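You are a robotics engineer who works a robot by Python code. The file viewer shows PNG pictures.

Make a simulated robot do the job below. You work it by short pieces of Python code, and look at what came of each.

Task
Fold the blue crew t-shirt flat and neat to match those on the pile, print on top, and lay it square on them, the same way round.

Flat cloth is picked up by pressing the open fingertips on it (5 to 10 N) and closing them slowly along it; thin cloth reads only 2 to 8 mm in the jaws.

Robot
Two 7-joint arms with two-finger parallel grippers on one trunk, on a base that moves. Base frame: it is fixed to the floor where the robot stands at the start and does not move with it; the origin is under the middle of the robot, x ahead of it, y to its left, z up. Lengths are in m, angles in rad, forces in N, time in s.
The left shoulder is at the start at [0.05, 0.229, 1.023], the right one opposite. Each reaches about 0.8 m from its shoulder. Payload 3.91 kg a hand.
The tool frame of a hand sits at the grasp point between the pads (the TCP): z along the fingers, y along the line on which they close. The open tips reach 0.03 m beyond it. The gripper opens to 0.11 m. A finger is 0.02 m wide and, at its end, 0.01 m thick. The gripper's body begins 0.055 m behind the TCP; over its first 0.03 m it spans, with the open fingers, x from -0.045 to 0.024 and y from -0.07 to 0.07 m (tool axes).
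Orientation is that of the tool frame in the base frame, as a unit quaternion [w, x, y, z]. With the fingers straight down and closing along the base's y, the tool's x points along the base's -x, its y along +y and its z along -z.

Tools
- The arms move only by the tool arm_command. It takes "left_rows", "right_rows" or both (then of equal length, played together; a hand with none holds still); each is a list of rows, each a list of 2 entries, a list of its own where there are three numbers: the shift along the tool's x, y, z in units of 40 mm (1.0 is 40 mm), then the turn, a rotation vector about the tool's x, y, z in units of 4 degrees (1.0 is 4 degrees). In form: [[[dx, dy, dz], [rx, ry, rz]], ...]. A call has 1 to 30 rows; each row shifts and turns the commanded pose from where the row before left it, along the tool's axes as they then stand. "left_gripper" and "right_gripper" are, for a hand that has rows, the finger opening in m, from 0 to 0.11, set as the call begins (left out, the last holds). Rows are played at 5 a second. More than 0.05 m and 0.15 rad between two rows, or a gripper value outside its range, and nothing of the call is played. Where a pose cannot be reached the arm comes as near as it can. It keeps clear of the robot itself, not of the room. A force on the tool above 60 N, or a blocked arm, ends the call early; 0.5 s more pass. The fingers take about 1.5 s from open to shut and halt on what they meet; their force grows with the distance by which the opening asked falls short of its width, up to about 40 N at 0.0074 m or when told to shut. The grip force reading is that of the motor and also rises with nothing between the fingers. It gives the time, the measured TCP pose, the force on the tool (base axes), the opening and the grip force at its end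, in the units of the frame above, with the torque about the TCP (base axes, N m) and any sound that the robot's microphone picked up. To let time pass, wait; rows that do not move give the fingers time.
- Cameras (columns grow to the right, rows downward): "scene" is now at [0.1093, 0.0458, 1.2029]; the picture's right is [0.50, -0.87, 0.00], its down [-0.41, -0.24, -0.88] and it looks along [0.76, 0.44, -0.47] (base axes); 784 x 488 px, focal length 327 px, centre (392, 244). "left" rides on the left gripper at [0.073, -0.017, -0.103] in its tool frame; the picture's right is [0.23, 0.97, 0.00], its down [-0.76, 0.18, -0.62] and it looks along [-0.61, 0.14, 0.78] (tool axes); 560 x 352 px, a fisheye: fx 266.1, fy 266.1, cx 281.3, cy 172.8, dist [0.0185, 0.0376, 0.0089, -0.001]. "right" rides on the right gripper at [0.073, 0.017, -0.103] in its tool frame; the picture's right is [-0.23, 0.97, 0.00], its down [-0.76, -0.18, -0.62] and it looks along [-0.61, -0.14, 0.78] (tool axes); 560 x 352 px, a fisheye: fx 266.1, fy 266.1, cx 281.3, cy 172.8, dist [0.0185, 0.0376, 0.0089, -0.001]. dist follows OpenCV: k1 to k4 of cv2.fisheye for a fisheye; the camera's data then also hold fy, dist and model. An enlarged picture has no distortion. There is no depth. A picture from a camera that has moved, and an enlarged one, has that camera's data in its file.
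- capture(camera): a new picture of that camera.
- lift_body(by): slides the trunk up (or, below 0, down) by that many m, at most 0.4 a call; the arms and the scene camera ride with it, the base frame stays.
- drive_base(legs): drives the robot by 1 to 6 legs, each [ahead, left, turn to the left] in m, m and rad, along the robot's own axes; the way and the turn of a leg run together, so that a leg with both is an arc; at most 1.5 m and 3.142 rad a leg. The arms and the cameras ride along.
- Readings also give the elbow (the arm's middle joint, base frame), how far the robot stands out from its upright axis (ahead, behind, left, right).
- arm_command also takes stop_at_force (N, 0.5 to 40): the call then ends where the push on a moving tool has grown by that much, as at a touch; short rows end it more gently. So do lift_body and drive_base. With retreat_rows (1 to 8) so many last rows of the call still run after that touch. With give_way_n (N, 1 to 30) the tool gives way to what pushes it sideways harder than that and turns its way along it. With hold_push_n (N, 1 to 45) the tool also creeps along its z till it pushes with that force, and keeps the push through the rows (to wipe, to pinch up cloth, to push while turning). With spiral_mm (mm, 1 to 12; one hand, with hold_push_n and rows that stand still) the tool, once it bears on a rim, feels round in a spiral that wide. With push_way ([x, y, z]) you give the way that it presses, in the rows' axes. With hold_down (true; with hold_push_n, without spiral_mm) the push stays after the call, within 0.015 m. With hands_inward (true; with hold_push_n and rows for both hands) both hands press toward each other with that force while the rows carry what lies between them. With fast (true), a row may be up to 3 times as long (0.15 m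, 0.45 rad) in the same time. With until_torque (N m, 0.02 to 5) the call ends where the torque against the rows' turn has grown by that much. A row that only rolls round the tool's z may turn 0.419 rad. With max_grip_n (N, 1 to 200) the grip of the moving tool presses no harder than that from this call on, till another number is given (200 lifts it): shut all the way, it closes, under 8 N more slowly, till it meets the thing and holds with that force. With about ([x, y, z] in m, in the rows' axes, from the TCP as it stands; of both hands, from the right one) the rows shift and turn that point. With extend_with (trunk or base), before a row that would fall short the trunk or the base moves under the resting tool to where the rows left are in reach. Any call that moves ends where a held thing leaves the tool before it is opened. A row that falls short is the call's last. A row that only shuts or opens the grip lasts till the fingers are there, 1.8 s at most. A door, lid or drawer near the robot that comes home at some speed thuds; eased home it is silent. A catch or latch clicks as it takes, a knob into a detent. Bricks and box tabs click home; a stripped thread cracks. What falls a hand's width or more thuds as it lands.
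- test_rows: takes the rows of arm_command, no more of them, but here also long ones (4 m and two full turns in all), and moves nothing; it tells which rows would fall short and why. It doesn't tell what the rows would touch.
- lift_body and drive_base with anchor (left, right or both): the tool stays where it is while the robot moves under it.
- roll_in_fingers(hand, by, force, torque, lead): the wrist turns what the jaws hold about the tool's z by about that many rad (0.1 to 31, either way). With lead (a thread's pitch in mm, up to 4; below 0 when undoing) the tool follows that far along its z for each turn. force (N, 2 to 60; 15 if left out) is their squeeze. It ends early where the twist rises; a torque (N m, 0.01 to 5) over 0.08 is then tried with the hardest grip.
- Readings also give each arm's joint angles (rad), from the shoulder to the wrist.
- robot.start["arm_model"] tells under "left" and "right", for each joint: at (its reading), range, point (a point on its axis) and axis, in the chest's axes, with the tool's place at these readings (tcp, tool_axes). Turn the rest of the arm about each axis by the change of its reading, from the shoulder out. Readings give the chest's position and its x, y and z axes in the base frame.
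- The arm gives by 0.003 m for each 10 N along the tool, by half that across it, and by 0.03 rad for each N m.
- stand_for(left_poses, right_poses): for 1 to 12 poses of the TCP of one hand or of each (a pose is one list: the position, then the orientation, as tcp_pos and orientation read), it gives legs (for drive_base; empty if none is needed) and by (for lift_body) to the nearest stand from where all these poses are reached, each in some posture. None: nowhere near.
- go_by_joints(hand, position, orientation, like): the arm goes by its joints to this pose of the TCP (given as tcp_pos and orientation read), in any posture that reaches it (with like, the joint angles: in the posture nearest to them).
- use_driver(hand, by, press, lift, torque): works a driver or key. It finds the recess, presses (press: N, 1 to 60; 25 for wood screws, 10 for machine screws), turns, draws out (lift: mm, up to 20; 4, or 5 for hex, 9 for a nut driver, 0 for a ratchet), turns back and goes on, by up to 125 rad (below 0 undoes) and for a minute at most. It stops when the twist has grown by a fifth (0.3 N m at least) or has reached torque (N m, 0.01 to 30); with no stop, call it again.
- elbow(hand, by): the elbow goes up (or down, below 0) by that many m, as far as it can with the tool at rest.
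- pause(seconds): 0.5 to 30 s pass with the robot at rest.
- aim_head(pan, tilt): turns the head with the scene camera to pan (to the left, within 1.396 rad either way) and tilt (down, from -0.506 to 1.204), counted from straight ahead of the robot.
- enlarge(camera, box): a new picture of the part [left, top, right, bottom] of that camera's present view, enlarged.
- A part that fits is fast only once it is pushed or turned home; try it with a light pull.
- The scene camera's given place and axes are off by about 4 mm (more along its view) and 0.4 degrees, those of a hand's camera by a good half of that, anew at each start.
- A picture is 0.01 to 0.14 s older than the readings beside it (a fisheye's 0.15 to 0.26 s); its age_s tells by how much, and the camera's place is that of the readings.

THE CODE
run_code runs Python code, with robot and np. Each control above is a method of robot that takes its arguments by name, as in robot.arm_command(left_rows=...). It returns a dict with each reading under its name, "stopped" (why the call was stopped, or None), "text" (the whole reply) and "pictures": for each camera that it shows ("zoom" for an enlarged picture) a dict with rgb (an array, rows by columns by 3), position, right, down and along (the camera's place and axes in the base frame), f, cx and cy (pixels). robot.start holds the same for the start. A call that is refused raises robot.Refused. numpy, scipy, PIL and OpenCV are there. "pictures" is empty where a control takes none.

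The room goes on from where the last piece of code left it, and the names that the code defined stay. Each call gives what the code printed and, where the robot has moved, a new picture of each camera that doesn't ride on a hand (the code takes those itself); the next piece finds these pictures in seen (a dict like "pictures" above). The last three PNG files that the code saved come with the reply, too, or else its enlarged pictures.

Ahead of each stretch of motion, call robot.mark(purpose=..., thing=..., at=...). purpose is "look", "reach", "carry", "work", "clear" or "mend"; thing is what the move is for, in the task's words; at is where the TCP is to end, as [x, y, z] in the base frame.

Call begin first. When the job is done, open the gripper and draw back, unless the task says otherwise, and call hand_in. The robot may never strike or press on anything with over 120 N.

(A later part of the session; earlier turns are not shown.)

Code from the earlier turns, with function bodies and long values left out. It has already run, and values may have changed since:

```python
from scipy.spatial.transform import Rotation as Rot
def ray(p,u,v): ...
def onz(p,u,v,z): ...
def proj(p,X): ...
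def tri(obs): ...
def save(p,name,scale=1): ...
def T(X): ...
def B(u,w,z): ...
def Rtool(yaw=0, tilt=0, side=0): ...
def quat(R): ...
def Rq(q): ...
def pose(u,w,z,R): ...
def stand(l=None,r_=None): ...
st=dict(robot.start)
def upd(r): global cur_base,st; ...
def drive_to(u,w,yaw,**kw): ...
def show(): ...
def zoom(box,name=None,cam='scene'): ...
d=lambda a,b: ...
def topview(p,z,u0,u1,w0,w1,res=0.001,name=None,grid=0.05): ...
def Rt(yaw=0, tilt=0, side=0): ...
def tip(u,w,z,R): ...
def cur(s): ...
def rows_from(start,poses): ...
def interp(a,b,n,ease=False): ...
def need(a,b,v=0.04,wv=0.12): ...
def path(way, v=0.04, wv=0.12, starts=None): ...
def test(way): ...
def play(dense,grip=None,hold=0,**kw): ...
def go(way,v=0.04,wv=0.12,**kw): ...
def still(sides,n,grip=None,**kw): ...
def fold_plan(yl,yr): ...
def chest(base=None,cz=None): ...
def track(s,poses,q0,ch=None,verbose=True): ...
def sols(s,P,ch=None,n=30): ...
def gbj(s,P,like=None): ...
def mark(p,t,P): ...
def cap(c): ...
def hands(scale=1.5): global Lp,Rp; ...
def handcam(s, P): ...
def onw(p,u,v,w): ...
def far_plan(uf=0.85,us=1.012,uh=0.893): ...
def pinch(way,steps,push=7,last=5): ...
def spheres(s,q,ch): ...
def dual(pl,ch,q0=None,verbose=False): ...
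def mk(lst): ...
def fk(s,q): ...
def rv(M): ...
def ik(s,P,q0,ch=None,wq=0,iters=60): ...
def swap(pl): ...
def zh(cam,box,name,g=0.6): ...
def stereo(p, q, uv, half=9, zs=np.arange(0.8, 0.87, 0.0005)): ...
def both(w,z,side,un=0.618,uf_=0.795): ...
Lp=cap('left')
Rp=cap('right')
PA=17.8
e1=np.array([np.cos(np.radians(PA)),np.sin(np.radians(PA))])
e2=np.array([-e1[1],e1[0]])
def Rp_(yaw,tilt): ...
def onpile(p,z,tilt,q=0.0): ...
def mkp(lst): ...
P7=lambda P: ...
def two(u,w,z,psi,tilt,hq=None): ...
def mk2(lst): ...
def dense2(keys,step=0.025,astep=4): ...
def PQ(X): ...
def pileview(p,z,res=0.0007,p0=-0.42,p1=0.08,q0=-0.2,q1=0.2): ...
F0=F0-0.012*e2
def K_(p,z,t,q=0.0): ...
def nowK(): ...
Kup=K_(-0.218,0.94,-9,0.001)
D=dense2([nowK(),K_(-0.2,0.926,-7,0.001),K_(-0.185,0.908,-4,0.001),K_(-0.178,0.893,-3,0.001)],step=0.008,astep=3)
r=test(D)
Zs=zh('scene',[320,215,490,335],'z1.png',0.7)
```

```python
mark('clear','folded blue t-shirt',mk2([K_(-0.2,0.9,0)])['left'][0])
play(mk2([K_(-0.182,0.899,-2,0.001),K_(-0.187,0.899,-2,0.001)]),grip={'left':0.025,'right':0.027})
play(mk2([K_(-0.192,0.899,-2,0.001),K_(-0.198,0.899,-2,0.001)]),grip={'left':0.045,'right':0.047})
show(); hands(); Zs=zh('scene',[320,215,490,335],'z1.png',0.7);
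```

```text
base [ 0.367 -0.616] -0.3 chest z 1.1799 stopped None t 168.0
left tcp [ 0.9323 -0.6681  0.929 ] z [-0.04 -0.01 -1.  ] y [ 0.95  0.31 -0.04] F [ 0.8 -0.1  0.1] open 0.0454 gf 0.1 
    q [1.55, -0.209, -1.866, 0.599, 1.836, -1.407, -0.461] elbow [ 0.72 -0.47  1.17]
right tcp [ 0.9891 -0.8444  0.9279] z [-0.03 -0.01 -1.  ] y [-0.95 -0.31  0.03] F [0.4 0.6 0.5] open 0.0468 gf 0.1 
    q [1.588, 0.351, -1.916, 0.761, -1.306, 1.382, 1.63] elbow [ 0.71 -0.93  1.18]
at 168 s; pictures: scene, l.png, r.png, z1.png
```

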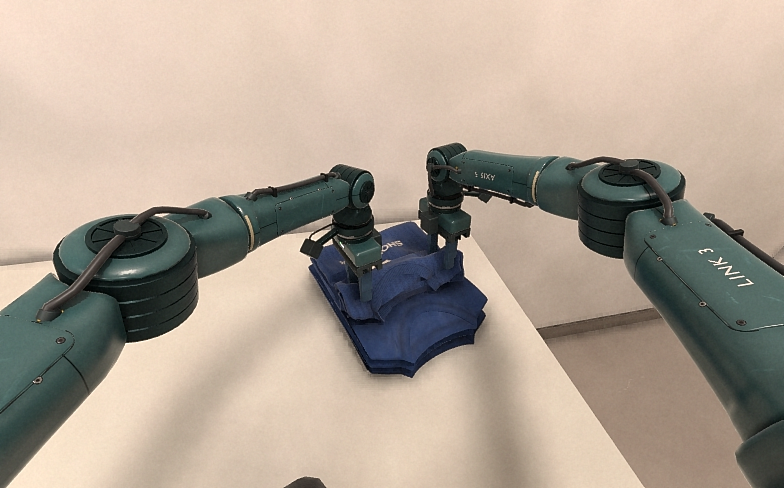

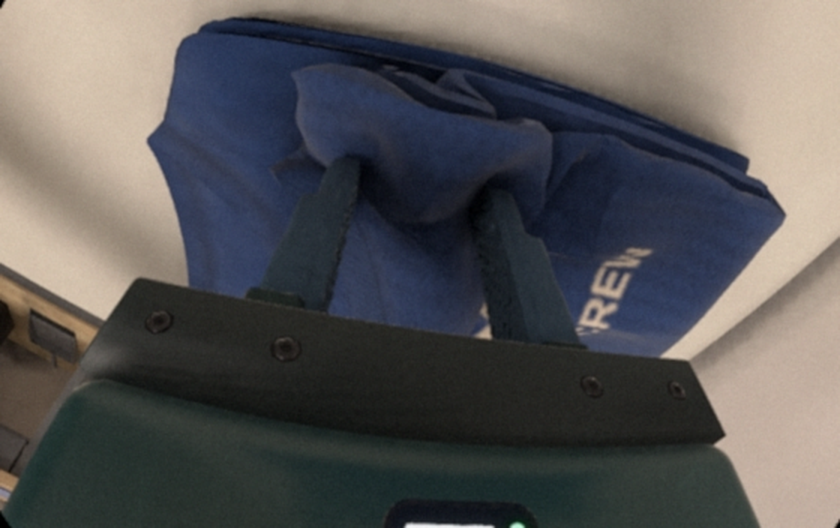

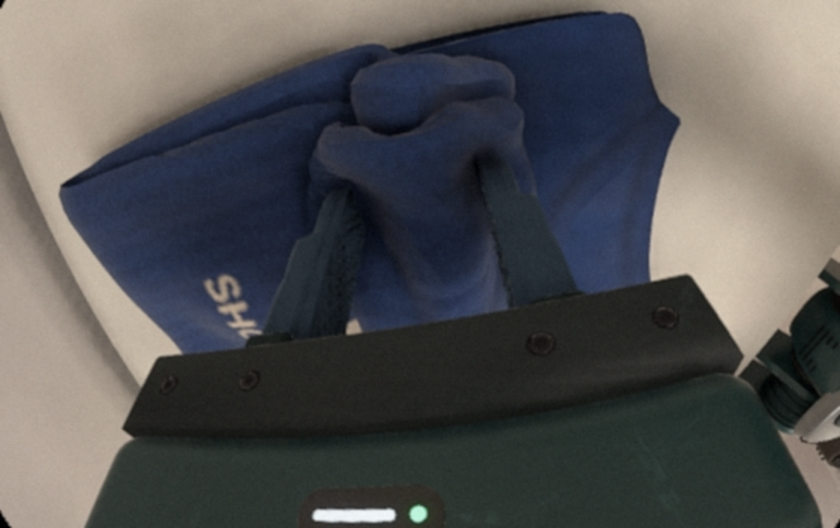

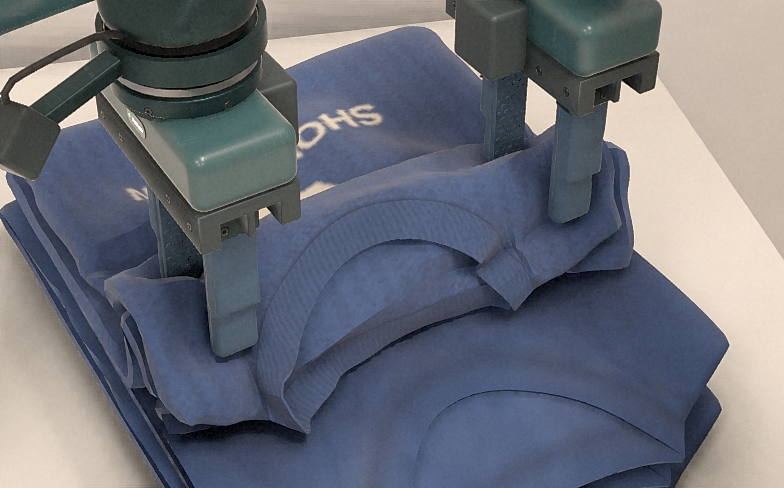

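```python
mark('mend','hem of the blue t-shirt',mk2([K_(-0.19,0.935,14)])['left'][0])
D=dense2([nowK(),K_(-0.174,0.903,10,0.001),K_(-0.172,0.925,14,0.001),K_(-0.185,0.945,18,0.001)],step=0.008,astep=4)
play(D)
show(); hands(); Zs=zh('scene',[320,215,490,335],'z1.png',0.7);
```

```text
base [ 0.367 -0.616] -0.3 chest z 1.1792 stopped None t 170.6
left tcp [ 0.9352 -0.6678  0.9726] z [ 0.29  0.09 -0.95] y [0.91 0.29 0.31] F [ 0.3 -0.  -0.3] open 0.0454 gf 0.1 
    q [1.752, -0.122, -1.991, 1.028, 1.642, -1.25, -0.101] elbow [ 0.72 -0.44  1.23]
right tcp [ 0.992  -0.8439  0.9742] z [ 0.29  0.09 -0.95] y [-0.91 -0.29 -0.3 ] F [ 0.2  0.4 -0.5] open 0.0468 gf 0.0 
    q [1.712, 0.613, -1.906, 1.229, -1.459, 1.077, 1.864] elbow [ 0.68 -1.    1.21]
at 171 s; pictures: scene, l.png, r.png, z1.png
```

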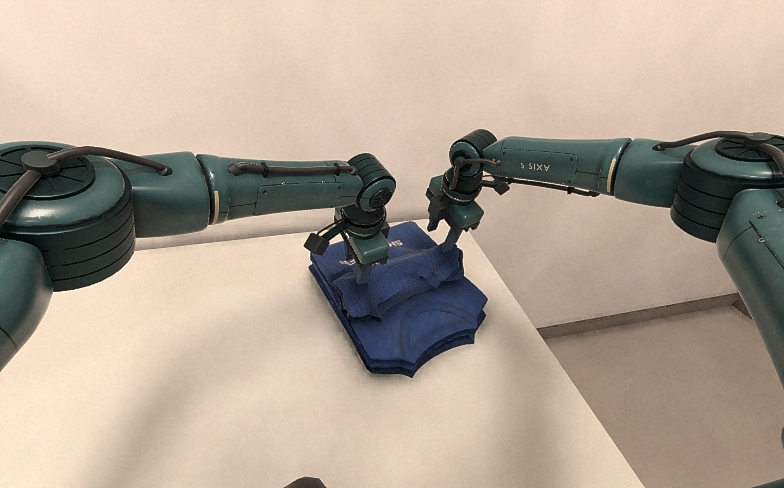

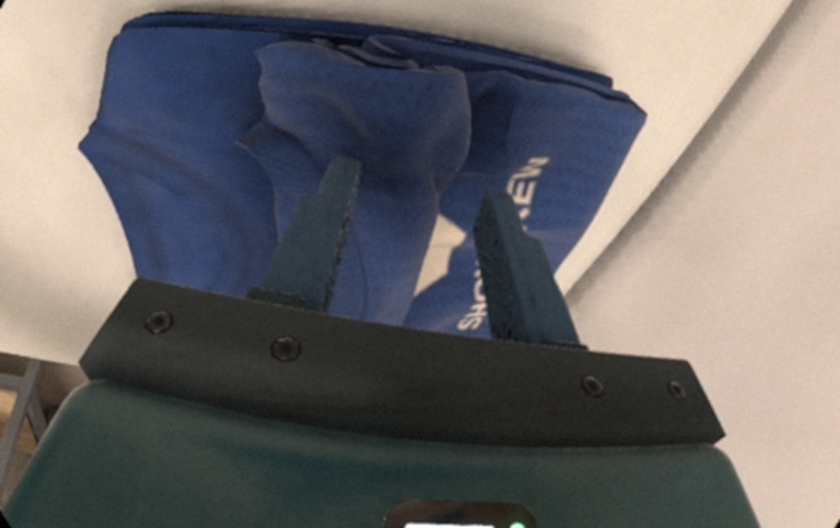

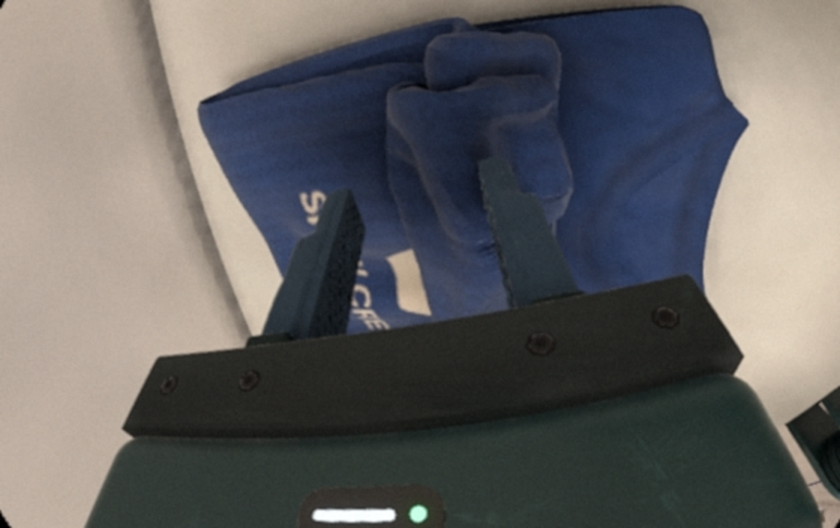

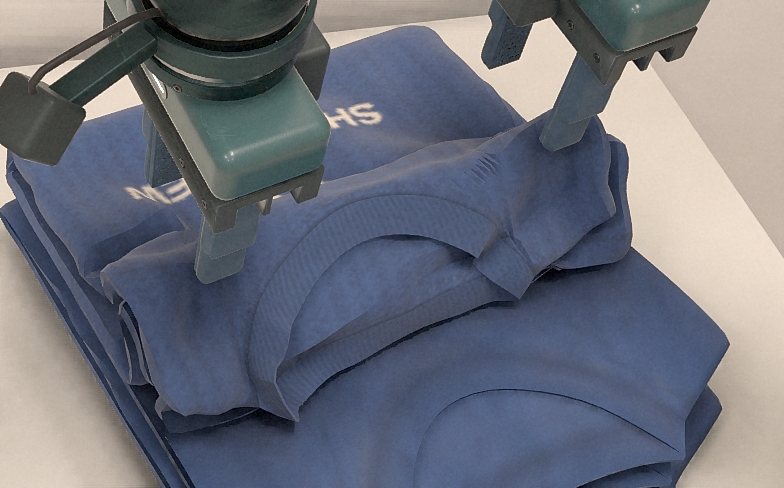

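```python
def hp(s,p,q,z,tilt,op=None):
    # pose of hand s; with op, (p,q,z) is the inner face of the robot-side fingertip
    R=Rp_(-90 if s=='left' else 90,tilt); a=F0+p*e1+q*e2; X=B(a[0],a[1],z)
    if op is not None: X=X+R[:,1]*(op/2)*(1 if s=='left' else -1)
    return (X-0.03*R[:,2],R)
Wy={'left':[hp('left',-0.25,0.105,0.945,28),hp('left',-0.29,0.108,0.895,38,0.045)],'right':[hp('right',-0.25,-0.105,0.945,28),hp('right',-0.29,-0.112,0.895,38,0.045)]}
mark('mend','hem corners of the blue t-shirt',Wy['left'][-1])
r=test(Wy)
if 'every row' in r['text']: go(Wy,v=0.02,wv=0.08)
show(); Lp=cap('left');Rp=cap('right'); Zs=zh('scene',[320,215,490,335],'z1.png',0.7)
zl=zh('left',[170,0,450,220],'z2.png'); zr=zh('right',[110,0,390,220],'z3.png')
```

```text
every row is in reach
base [ 0.367 -0.616] -0.3 chest z 1.1807 stopped None t 172.4
left tcp [ 0.8387 -0.6838  0.9338] z [ 0.58  0.19 -0.79] y [0.75 0.24 0.61] F [ 0.4 -0.4 -0.3] open 0.0454 gf 0.0 
    q [1.796, -0.197, -2.108, 1.534, 1.216, -1.323, 0.597] elbow [ 0.71 -0.46  1.24]
right tcp [ 0.9059 -0.8932  0.9328] z [ 0.58  0.19 -0.79] y [-0.75 -0.24 -0.61] F [-0.4  0.2 -1.2] open 0.0468 gf 0.0 
    q [1.656, 1.086, -1.997, 1.845, -2.072, 0.66, 2.29] elbow [ 0.58 -1.11  1.19]
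at 172 s; pictures: scene, z1.png, z2.png, z3.png
```

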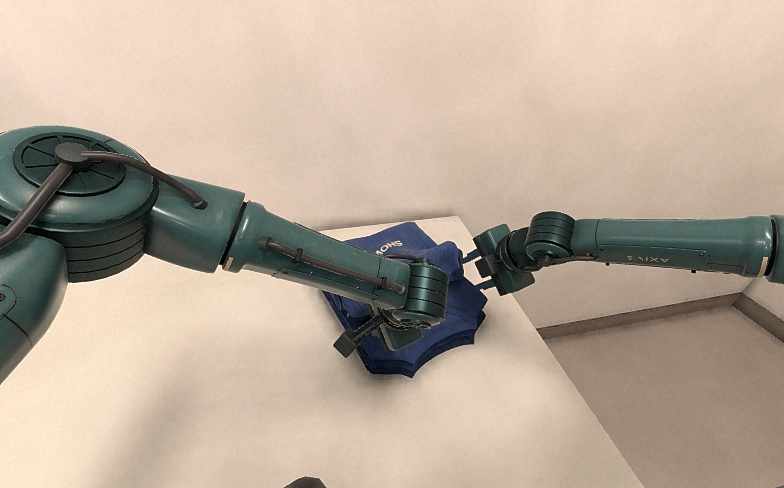

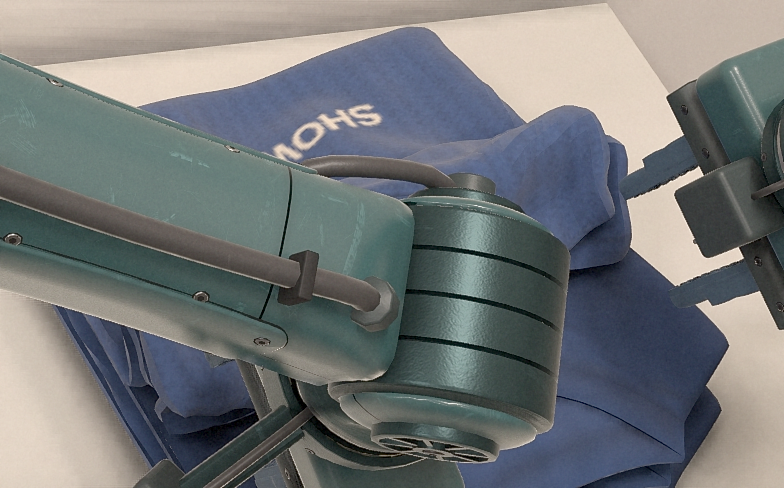

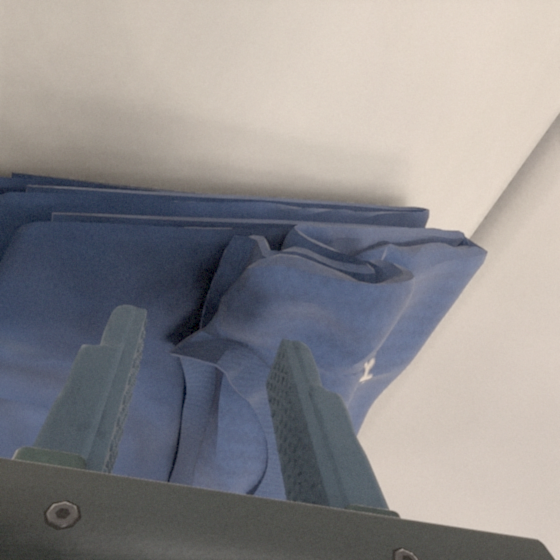

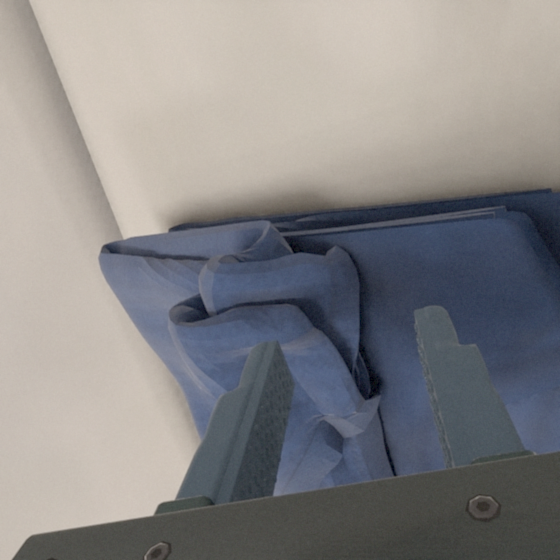

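```python
for nm,o in {'hem l':[(Zs,170,433),(zl,233,238)],'top l':[(Zs,160,402),(zl,250,268)],'hem r':[(Zs,631,257),(zr,338,248)],'hem r b':[(Zs,631,257),(zr,357,272)],'top r':[(Zs,613,213),(zr,305,316)],'hem r bend':[(Zs,626,150),(zr,210,260)],'top r bend':[(Zs,585,108),(zr,172,312)],'low loop r':[(Zs,626,200),(zr,270,222)],'fold r':[(Zs,425,27),(zr,102,250)]}.items():
    X,e=tri(o); print(nm,PQ(X).round(3),np.round(e,4))
for z in (0.86,0.87):
    print(z,[PQ(onz(zl,*v,z)).round(3) for v in[(233,238),(212,290),(200,325),(290,230),(487,250)]]); print(z,[PQ(onz(zr,*v,z)).round(3) for v in[(338,248),(358,275),(360,365),(272,222),(102,250)]])
```

```text
hem l [-0.244  0.139  0.879] [0.0045 0.0045]
top l [-0.25   0.14   0.903] [0.0093 0.0093]
hem r [-0.231 -0.129  0.855] [0.0036 0.0036]
hem r b [-0.242 -0.12   0.863] [0. 0.]
top r [-0.231 -0.112  0.891] [0.0008 0.0008]
hem r bend [-0.203 -0.142  0.904] [0.0033 0.0033]
top r bend [-0.185 -0.126  0.924] [0.0015 0.0015]
low loop r [-0.205 -0.146  0.868] [0.0031 0.0031]
fold r [-0.017 -0.135  0.877] [0.0017 0.0017]
0.86 [array([-0.228,  0.129,  0.86 ]), array([-0.233,  0.104,  0.86 ]), array([-0.236,  0.085,  0.86 ]), array([-0.191,  0.133,  0.86 ]), array([0.089, 0.121, 0.86 ])]
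0.86 [array([-0.231, -0.13 ,  0.86 ]), array([-0.239, -0.118,  0.86 ]), array([-0.226, -0.065,  0.86 ]), array([-0.191, -0.143,  0.86 ]), array([ 0.035, -0.128,  0.86 ])]
0.87 [array([-0.238,  0.132,  0.87 ]), array([-0.243,  0.109,  0.87 ]), array([-0.245,  0.092,  0.87 ]), array([-0.203,  0.136,  0.87 ]), array([0.058, 0.126, 0.87 ])]
0.87 [array([-0.241, -0.134,  0.87 ]), array([-0.248, -0.122,  0.87 ]), array([-0.235, -0.073,  0.87 ]), array([-0.204, -0.146,  0.87 ]), array([ 0.007, -0.132,  0.87 ])]
at 172 s; pictures: none, as the robot has not moved
```

```python
OP=0.09; TL=38
def ft(s,p,q,z,tilt=None):  # outer-bottom edge of the robot-side fingertip
    t=np.radians(tilt or TL); return hp(s,p+0.01*np.cos(t),q,z+0.01*np.sin(t),tilt or TL,OP)
def ftnow(s):
    P,R=cur(s); sg=1 if s=='left' else -1
    return PQ(P+0.03*R[:,2]-sg*R[:,1]*(st[s+'_opening']/2+0.01))
Wy={'left':[ft('left',-0.275,0.114,0.895),ft('left',-0.247,0.115,0.886),ft('left',-0.229,0.115,0.875)],'right':[ft('right',-0.275,-0.12,0.895),ft('right',-0.245,-0.122,0.886),ft('right',-0.226,-0.122,0.875)]}
go(Wy,v=0.008,grip={'left':OP,'right':OP}); show()
for s,p_,q_ in(('left',-0.227,0.115),('right',-0.224,-0.122)):
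    go({s:[ft(s,p_,q_,0.854)]},v=0.003,stop_at_force=2.0); print(s,ftnow(s).round(4))
show(); Lp=cap('left');Rp=cap('right'); Zs=zh('scene',[320,215,490,335],'z1.png',0.7)
zl=zh('left',[130,0,450,220],'z2.png'); zr=zh('right',[110,0,430,220],'z3.png')
```

```text
base [ 0.367 -0.616] -0.3 chest z 1.179 stopped None t 175.6
left tcp [ 0.9202 -0.6506  0.9321] z [ 0.59  0.19 -0.79] y [0.75 0.24 0.62] F [-0.  -0.5 -0.1] open 0.0902 gf 0.0 
    q [1.759, -0.115, -2.152, 1.342, 1.21, -1.192, 0.38] elbow [ 0.72 -0.44  1.23]
right tcp [ 0.9947 -0.8747  0.932 ] z [ 0.59  0.19 -0.78] y [-0.75 -0.24 -0.62] F [-0.4  0.1 -1. ] open 0.0902 gf 0.1 
    q [1.642, 0.817, -1.998, 1.461, -1.81, 0.583, 2.084] elbow [ 0.64 -1.05  1.19]
STOPPED stopped in row 5 (left hand): the force on the tool changed by as much as was asked; the commanded pose now lies on the row's line, as far along as the tool got
left [-0.2285  0.1139  0.8659]
STOPPED stopped in row 5 (right hand): the force on the tool changed by as much as was asked; the commanded pose now lies on the row's line, as far along as the tool got
right [-0.2257 -0.122   0.8655]
base [ 0.367 -0.616] -0.3 chest z 1.179 stopped stopped in row 5 (right hand): the force on the tool changed by as much as was asked; the commanded pose now lies on the row's line, as far along as the tool got t 178.9
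left tcp [ 0.9197 -0.6498  0.9235] z [ 0.59  0.19 -0.79] y [0.75 0.24 0.62] F [ 0.2 -0.5  0.8] open 0.0902 gf 0.0 
    q [1.74, -0.117, -2.157, 1.335, 1.192, -1.187, 0.389] elbow [ 0.72 -0.44  1.22]
right tcp [ 0.9946 -0.8747  0.9231] z [ 0.59  0.19 -0.79] y [-0.75 -0.25 -0.62] F [-0.3 -0.2  0. ] open 0.0902 gf 0.1 
    q [1.621, 0.81, -1.997, 1.449, -1.824, 0.571, 2.089] elbow [ 0.64 -1.05  1.18]
at 179 s; pictures: scene, z1.png, z2.png, z3.png
```

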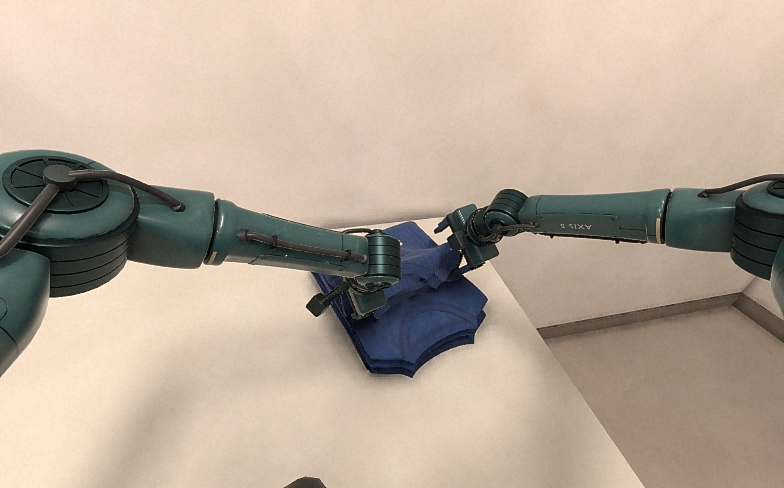

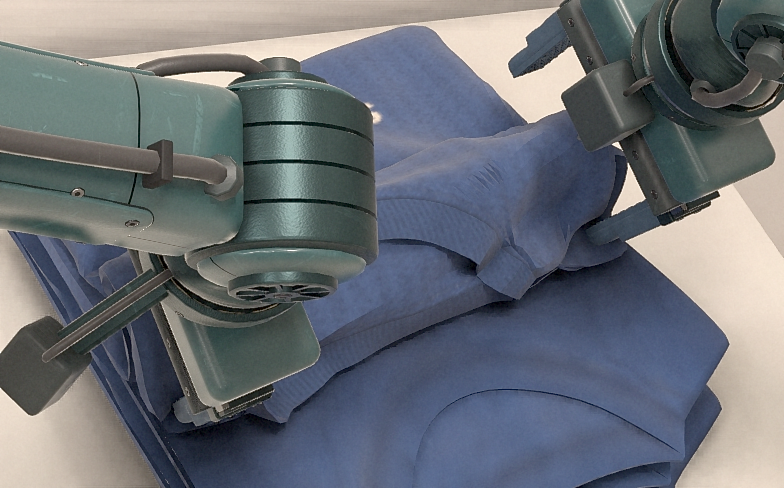

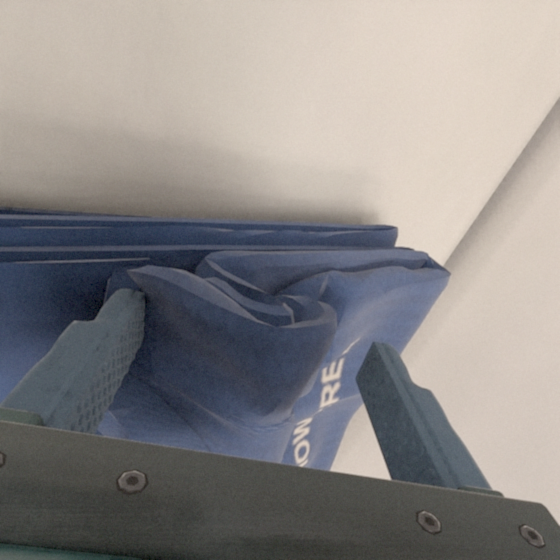

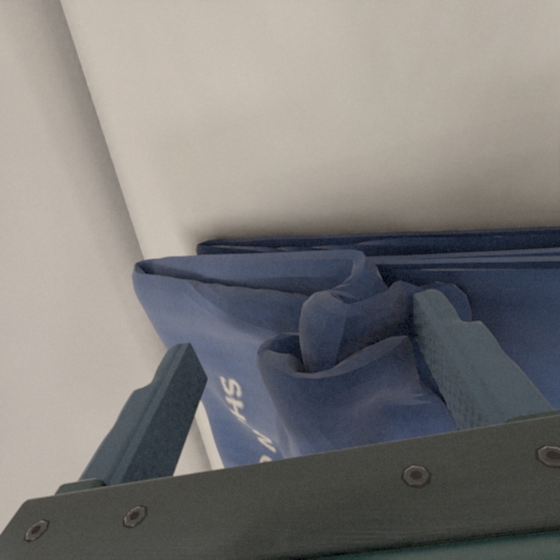

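```python
def look3():
    global Lp,Rp,Zs,zl,zr
    show(); print([ftnow(s).round(4) for s in('left','right')])
    Lp=cap('left');Rp=cap('right'); Zs=zh('scene',[300,205,510,385],'z1.png',0.7)
    zl=zh('left',[130,0,450,220],'z2.png'); zr=zh('right',[110,0,430,220],'z3.png')
go({'left':[ft('left',-0.262,0.114,0.865)],'right':[ft('right',-0.26,-0.121,0.8648)]},v=0.005)
look3()
```

```text
base [ 0.367 -0.616] -0.3 chest z 1.179 stopped None t 180.8
left tcp [ 0.8883 -0.6617  0.9225] z [ 0.59  0.19 -0.79] y [0.75 0.24 0.62] F [ 0.4  0.  -0.1] open 0.0902 gf 0.1 
    q [1.751, -0.136, -2.142, 1.428, 1.175, -1.243, 0.482] elbow [ 0.72 -0.44  1.22]
right tcp [ 0.9624 -0.8843  0.9218] z [ 0.59  0.19 -0.79] y [-0.75 -0.24 -0.62] F [-0.4  0.2 -1.1] open 0.0902 gf 0.1 
    q [1.63, 0.913, -2.002, 1.597, -1.934, 0.59, 2.182] elbow [ 0.62 -1.08  1.18]
[array([-0.2617,  0.1134,  0.8648]), array([-0.2593, -0.1211,  0.8642])]
at 181 s; pictures: scene, z1.png, z2.png, z3.png
```

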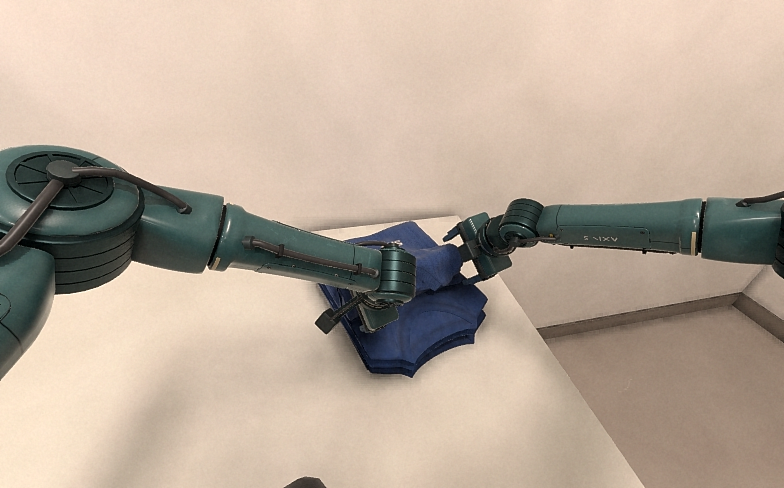

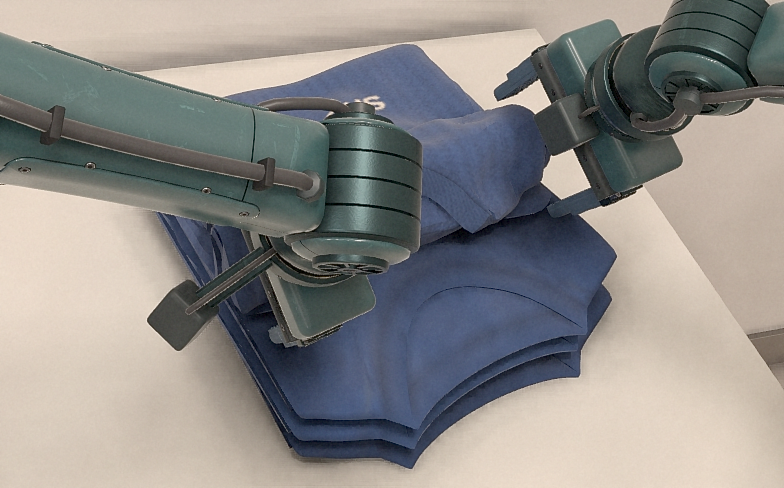

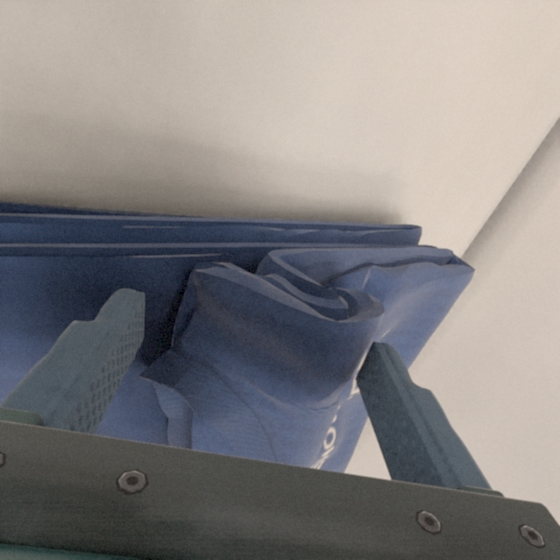

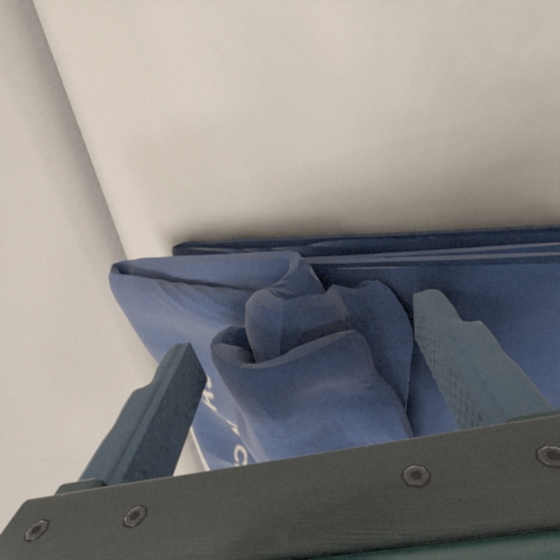

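```python
OP=0.04
def ff(s,p,q,z,tilt=-3):  # middle of the far fingertip's end
    R=Rp_(-90 if s=='left' else 90,tilt); a=F0+p*e1+q*e2; X=B(a[0],a[1],z)-R[:,1]*(OP/2+0.005)*(1 if s=='left' else -1)
    return (X-0.03*R[:,2],R)
def ffnow(s):
    P,R=cur(s); sg=1 if s=='left' else -1
    return PQ(P+0.03*R[:,2]+sg*R[:,1]*(st[s+'_opening']/2+0.005))
ftnow=ffnow
Wy={'left':[ff('left',-0.255,0.113,0.93,25),ff('left',-0.275,0.113,0.885,0)],'right':[ff('right',-0.255,-0.118,0.93,25),ff('right',-0.28,-0.118,0.885,0)]}
W2={'left':[ff('left',-0.255,0.113,0.875),ff('left',-0.229,0.113,0.873)],'right':[ff('right',-0.255,-0.118,0.878),ff('right',-0.233,-0.118,0.873)]}
r=test({s:Wy[s]+W2[s] for s in Wy})
if 'every row' in r['text']:
    go(Wy,v=0.02,wv=0.09,grip={'left':OP,'right':OP}); go(W2,v=0.007)
    still(['left','right'],8,hold_push_n=3)
look3()
```

```text
every row is in reach
base [ 0.367 -0.616] -0.3 chest z 1.1803 stopped None t 187.2
left tcp [ 0.8736 -0.6669  0.8987] z [-0.05 -0.01 -1.  ] y [ 0.95  0.3  -0.05] F [ 0.3 -0.5  2.8] open 0.04 gf 0.1 
    q [1.539, -0.049, -1.862, 1.033, 1.745, -1.318, -0.197] elbow [ 0.73 -0.42  1.16]
right tcp [ 0.9402 -0.888   0.8997] z [-0.05 -0.01 -1.  ] y [-0.95 -0.3   0.05] F [-0.2  0.3  1.5] open 0.0406 gf 0.1 
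    q [1.611, 0.574, -1.99, 1.091, -1.34, 1.286, 1.728] elbow [ 0.69 -1.    1.18]
[array([-0.2291,  0.1132,  0.8675]), array([-0.2329, -0.1179,  0.8685])]
at 187 s; pictures: scene, z1.png, z2.png, z3.png
```

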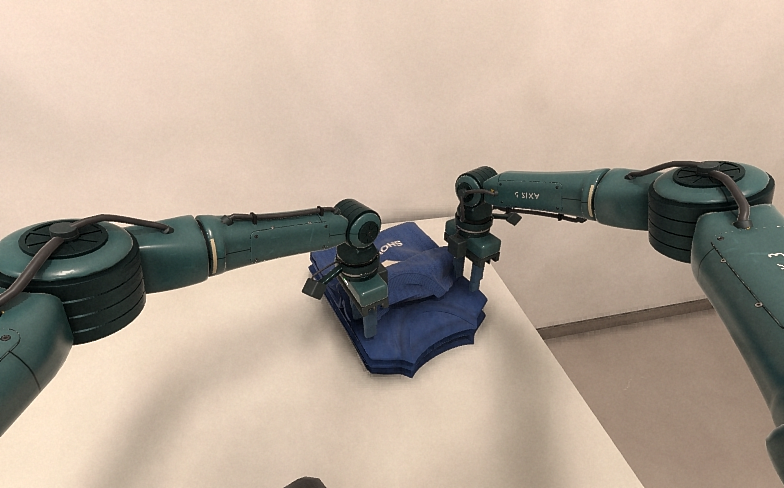

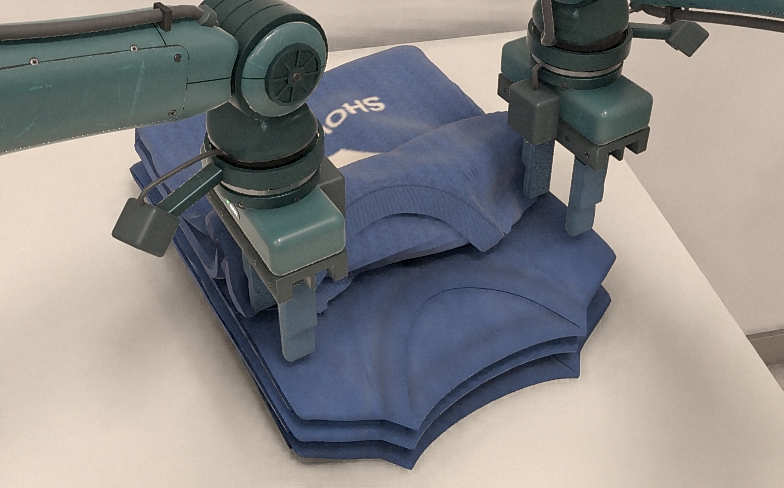

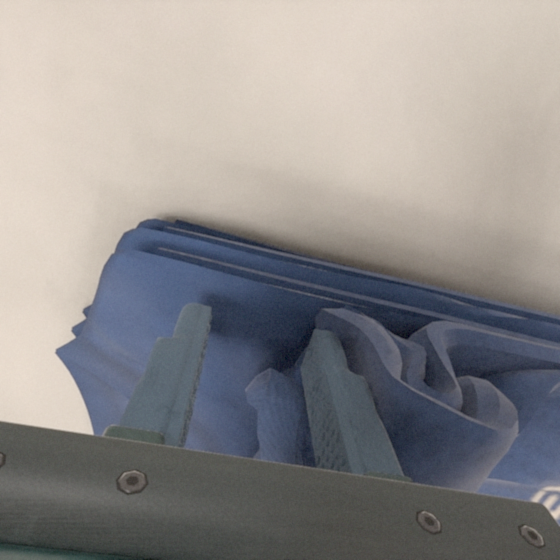

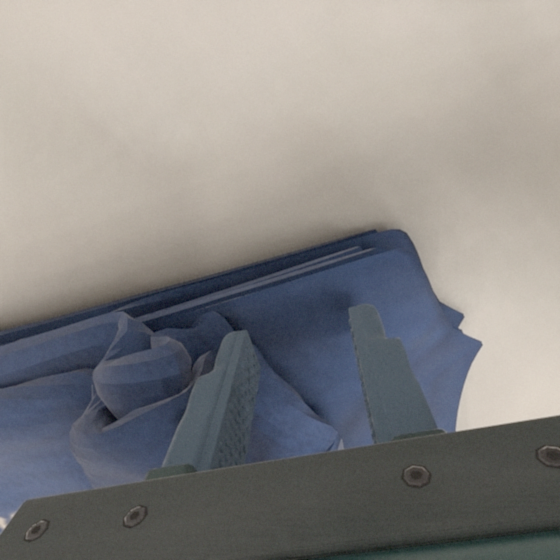

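```python
def shift(dp,dq={'left':0,'right':0},n=5,sides=('left','right'),dz=0):
    out={}
    for s in sides:
        P,R=cur(s); d=(dp[s] if isinstance(dp,dict) else dp)*e1+dq[s]*e2
        out[s]=[(P+B(d[0],d[1],dz)*(i+1)/n,R) for i in range(n)]
    return out
play(shift(-0.025),hold_push_n=3)
look3()
```

```text
base [ 0.367 -0.616] -0.3 chest z 1.1803 stopped None t 188.6
left tcp [ 0.8508 -0.6743  0.8952] z [-0.05 -0.01 -1.  ] y [ 0.95  0.3  -0.05] F [ 1.3 -0.   1. ] open 0.04 gf 0.0 
    q [1.541, -0.033, -1.866, 1.138, 1.723, -1.299, -0.106] elbow [ 0.73 -0.41  1.16]
right tcp [ 0.9169 -0.8965  0.8954] z [-0.05 -0.01 -1.  ] y [-0.95 -0.3   0.05] F [0.5 0.4 0.3] open 0.0406 gf 0.1 
    q [1.63, 0.66, -2.007, 1.234, -1.374, 1.26, 1.787] elbow [ 0.67 -1.02  1.19]
[array([-0.2531,  0.1131,  0.864 ]), array([-0.2577, -0.1189,  0.8642])]
at 189 s; pictures: scene, z1.png, z2.png, z3.png
```

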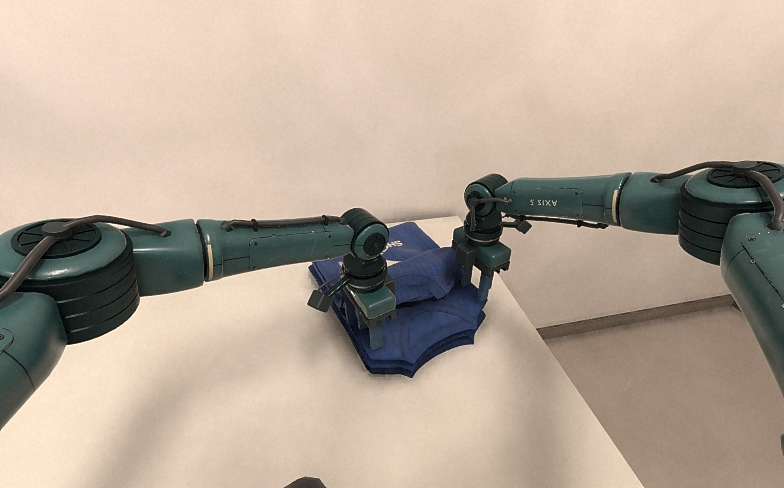

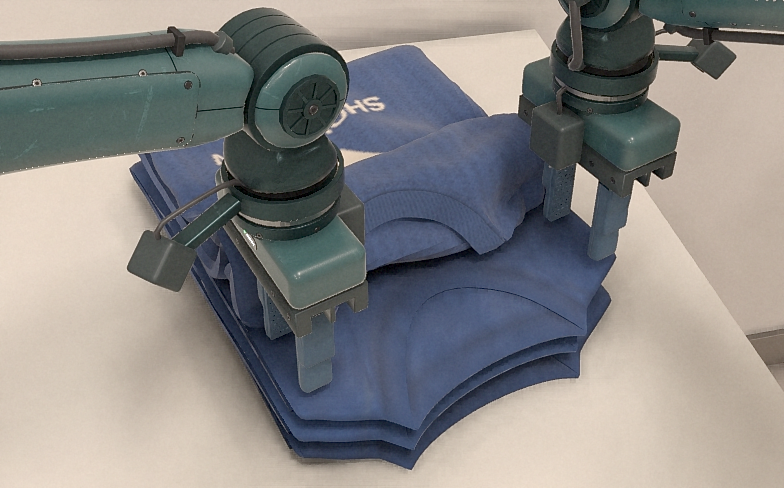

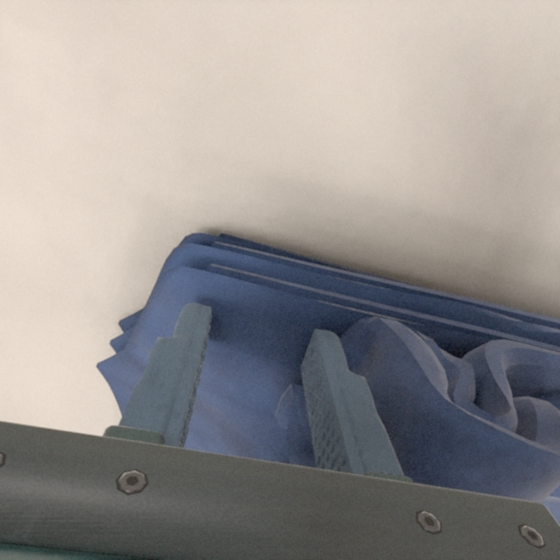

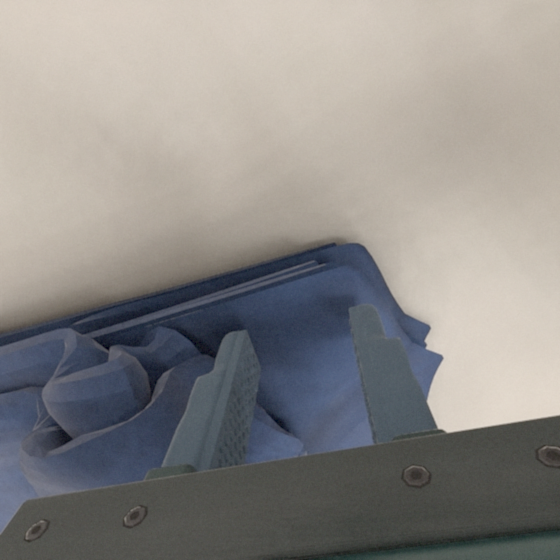

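```python
def eg(s,p,q,z,tilt=25,side=0):
    # closing along q; (p,q,z) is the middle between the fingertips; side>0 leans the fingers toward the pile's middle
    sg=1 if s=='left' else -1
    R=Rot.from_euler('z',np.radians(PA)).as_matrix()@Rt(0 if s=='left' else 180,tilt,-sg*side)
    a=F0+p*e1+q*e2; return tip(a[0],a[1],z,R)
Wy={'left':[ff('left',-0.265,0.115,0.905,0),eg('left',-0.275,0.125,0.905)],'right':[ff('right',-0.27,-0.12,0.905,0),eg('right',-0.275,-0.125,0.905)]}
mark('mend','hem corners of the blue t-shirt',Wy['left'][-1])
r=test(Wy)
if 'every row' in r['text']: go(Wy,v=0.025,wv=0.14,grip={'left':0.055,'right':0.055})
show(); Lp=cap('left');Rp=cap('right'); Zs=zh('scene',[300,205,510,385],'z1.png',0.7)
zl=zh('left',[110,0,450,230],'z2.png'); zr=zh('right',[110,0,450,230],'z3.png')
```

```text
every row is in reach
base [ 0.367 -0.616] -0.3 chest z 1.1786 stopped None t 192.0
left tcp [ 0.836  -0.6668  0.9319] z [ 0.4   0.13 -0.91] y [-0.31  0.95  0.  ] F [ 0.1 -0.4 -0.2] open 0.0552 gf 0.1 
    q [1.74, -0.049, -1.993, 1.538, 1.339, -1.299, 1.979] elbow [ 0.73 -0.42  1.22]
right tcp [ 0.9134 -0.9034  0.9318] z [ 0.39  0.13 -0.91] y [ 0.31 -0.95 -0.  ] F [-0.   0.4 -1.1] open 0.0546 gf 0.1 
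    q [1.756, 0.969, -2.058, 1.679, -1.693, 0.834, 0.454] elbow [ 0.6  -1.09  1.2 ]
at 192 s; pictures: scene, z1.png, z2.png, z3.png
```

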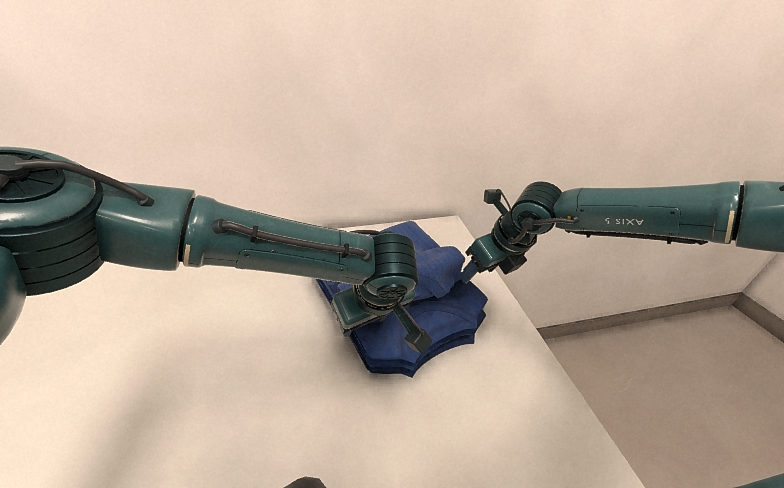

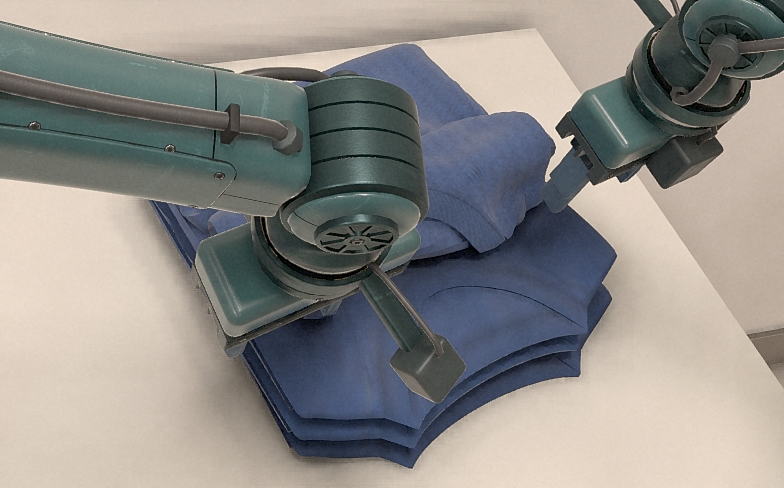

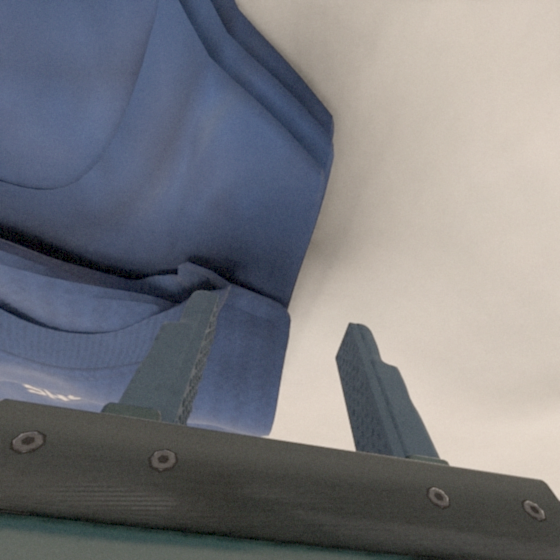

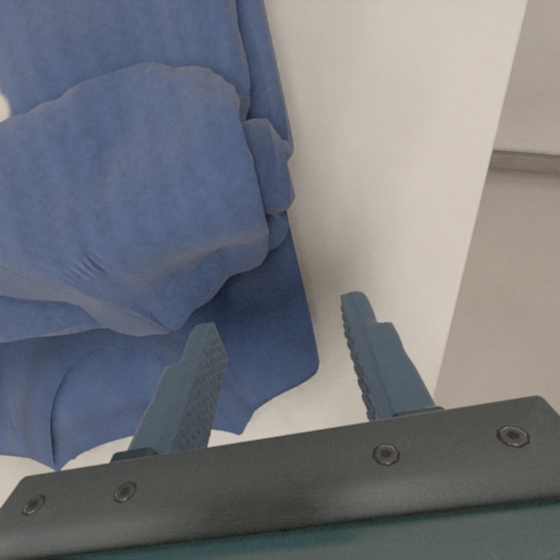

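```python
a=pileview(Rp,0.87,0.0004,-0.36,-0.1,-0.18,0.06); b=pileview(Rp,0.895,0.0004,-0.36,-0.1,-0.18,0.06); save(np.hstack([a,b]),'top.png')
p=robot.enlarge(camera='left',box=[60,60,330,230])['pictures']['zoom']; zl2=p
save(np.ascontiguousarray((255*np.clip(p['rgb']/170.,0,1)**0.6).astype(np.uint8)[::-1,::-1]),'z2.png',1.5)
for z in (0.866,0.875): print(z,[PQ(onz(zl,*v,z)).round(3) for v in[(289,313),(228,285),(183,264),(120,285),(0,240)]])
print([PQ(onz(zr,*v,z)).round(3) for v,z in[((283,245),0.87),((265,262),0.88),((292,205),0.885),((175,332),0.875),((290,150),0.88)]])
```

```text
0.866 [array([-0.241,  0.133,  0.866]), array([-0.253,  0.095,  0.866]), array([-0.261,  0.071,  0.866]), array([-0.233,  0.034,  0.866]), array([-0.249, -0.021,  0.866])]
0.875 [array([-0.252,  0.131,  0.875]), array([-0.263,  0.096,  0.875]), array([-0.271,  0.074,  0.875]), array([-0.245,  0.039,  0.875]), array([-0.26 , -0.012,  0.875])]
[array([-0.235, -0.13 ,  0.87 ]), array([-0.243, -0.12 ,  0.88 ]), array([-0.221, -0.139,  0.885]), array([-0.268, -0.062,  0.875]), array([-0.197, -0.142,  0.88 ])]
at 192 s; pictures: top.png, z2.png
```

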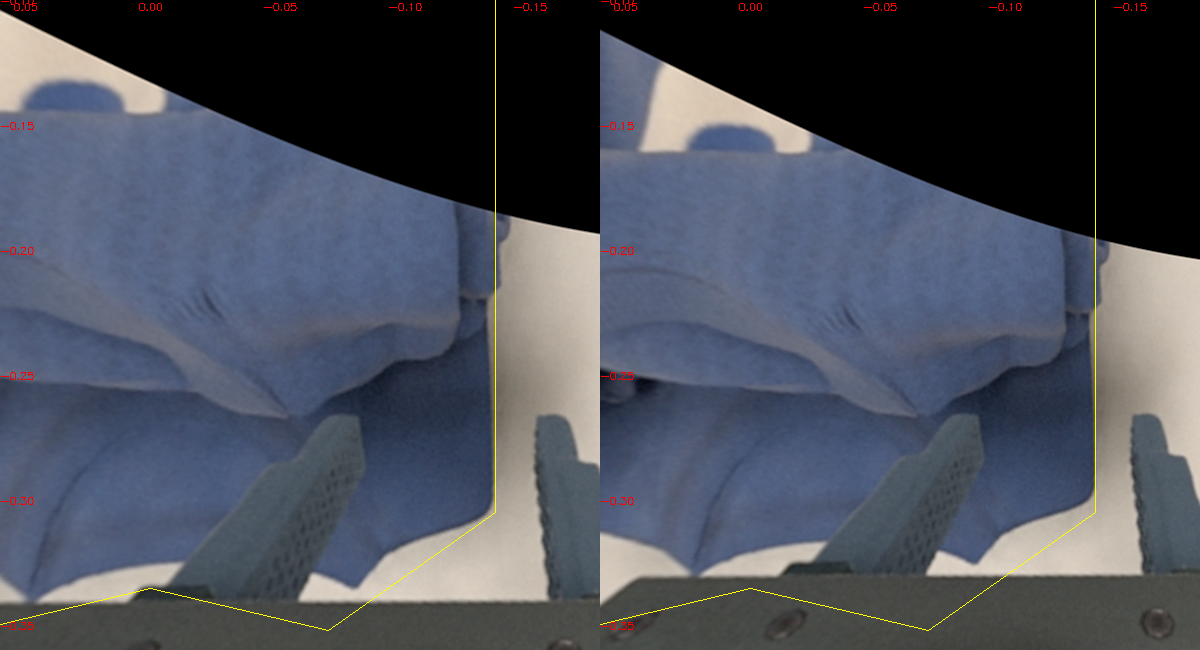

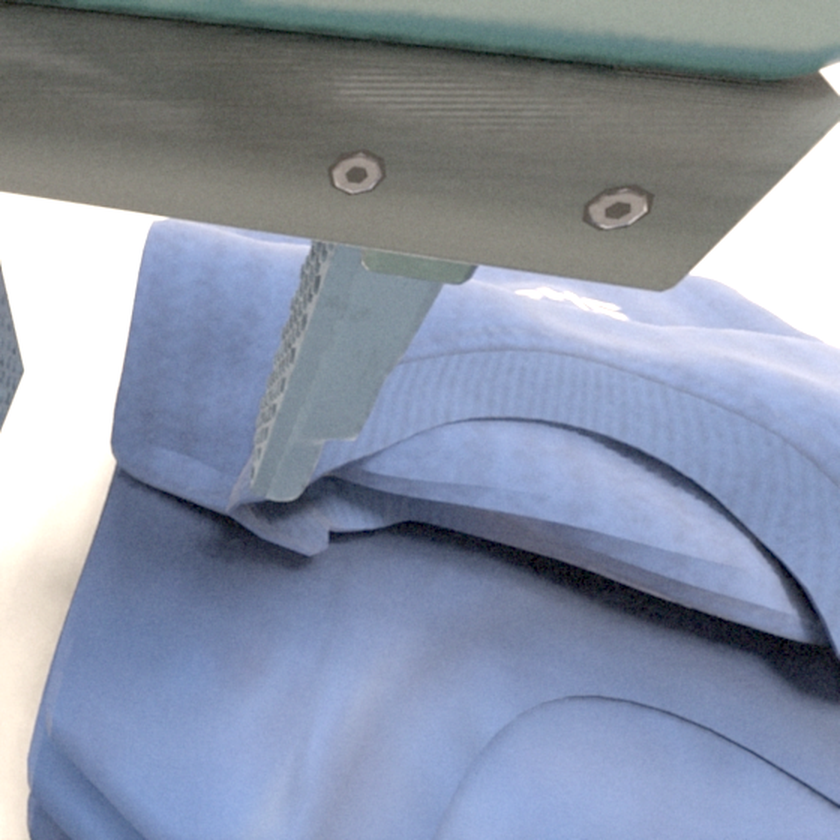

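```python
def fing(s):
    P,R=cur(s); sg=1 if s=='left' else 1   # tool +y points outward on both hands
    t=P+0.03*R[:,2]; h=st[s+'_opening']/2
    return PQ(t-R[:,1]*h).round(4),PQ(t+R[:,1]*h).round(4)
ftnow=lambda s:np.array(fing(s))
Wy={'left':[eg('left',-0.24,0.124,0.915,8,3),eg('left',-0.224,0.124,0.895,0,3.5),eg('left',-0.223,0.124,0.875,0,3.5)],
    'right':[eg('right',-0.24,-0.123,0.915,8,3),eg('right',-0.225,-0.123,0.895,0,3.5),eg('right',-0.224,-0.123,0.875,0,3.5)]}
r=test(Wy)
if 'every row' in r['text']:
    go(Wy,v=0.01,wv=0.09,grip={'left':0.052,'right':0.052})
    show()
    still(['left','right'],6,hold_push_n=3)
look3()
```

```text
every row is in reach
base [ 0.367 -0.616] -0.3 chest z 1.1792 stopped None t 194.6
left tcp [ 0.8972 -0.6462  0.9064] z [ 0.02 -0.06 -1.  ] y [-0.3   0.95 -0.06] F [-0.2 -0.5  2.6] open 0.0521 gf 0.2 
    q [1.55, 0.035, -1.84, 1.086, 1.689, -1.258, 1.346] elbow [ 0.73 -0.39  1.17]
right tcp [ 0.9731 -0.8847  0.9066] z [-0.02  0.06 -1.  ] y [ 0.31 -0.95 -0.06] F [-0.1  0.3  2. ] open 0.0515 gf 0.1 
    q [1.583, 0.492, -1.96, 0.874, -1.244, 1.288, 0.002] elbow [ 0.7  -0.97  1.17]
base [ 0.367 -0.616] -0.3 chest z 1.1791 stopped None t 196.3
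left tcp [ 0.8973 -0.6459  0.9054] z [ 0.02 -0.06 -1.  ] y [-0.3   0.95 -0.07] F [-0.5 -1.   2.4] open 0.0521 gf 0.3 
    q [1.548, 0.038, -1.84, 1.087, 1.689, -1.257, 1.346] elbow [ 0.73 -0.39  1.17]
right tcp [ 0.9729 -0.8845  0.9049] z [-0.02  0.06 -1.  ] y [ 0.31 -0.95 -0.06] F [-0.1  0.3  2.7] open 0.0515 gf 0.3 
    q [1.58, 0.494, -1.96, 0.874, -1.246, 1.285, 0.003] elbow [ 0.7  -0.97  1.17]
[array([[-0.2237,  0.0979,  0.8772],
       [-0.2232,  0.1499,  0.8737]]), array([[-0.2247, -0.0969,  0.8765],
       [-0.2245, -0.1483,  0.8734]])]
at 200 s; pictures: scene, z1.png, z2.png, z3.png
```

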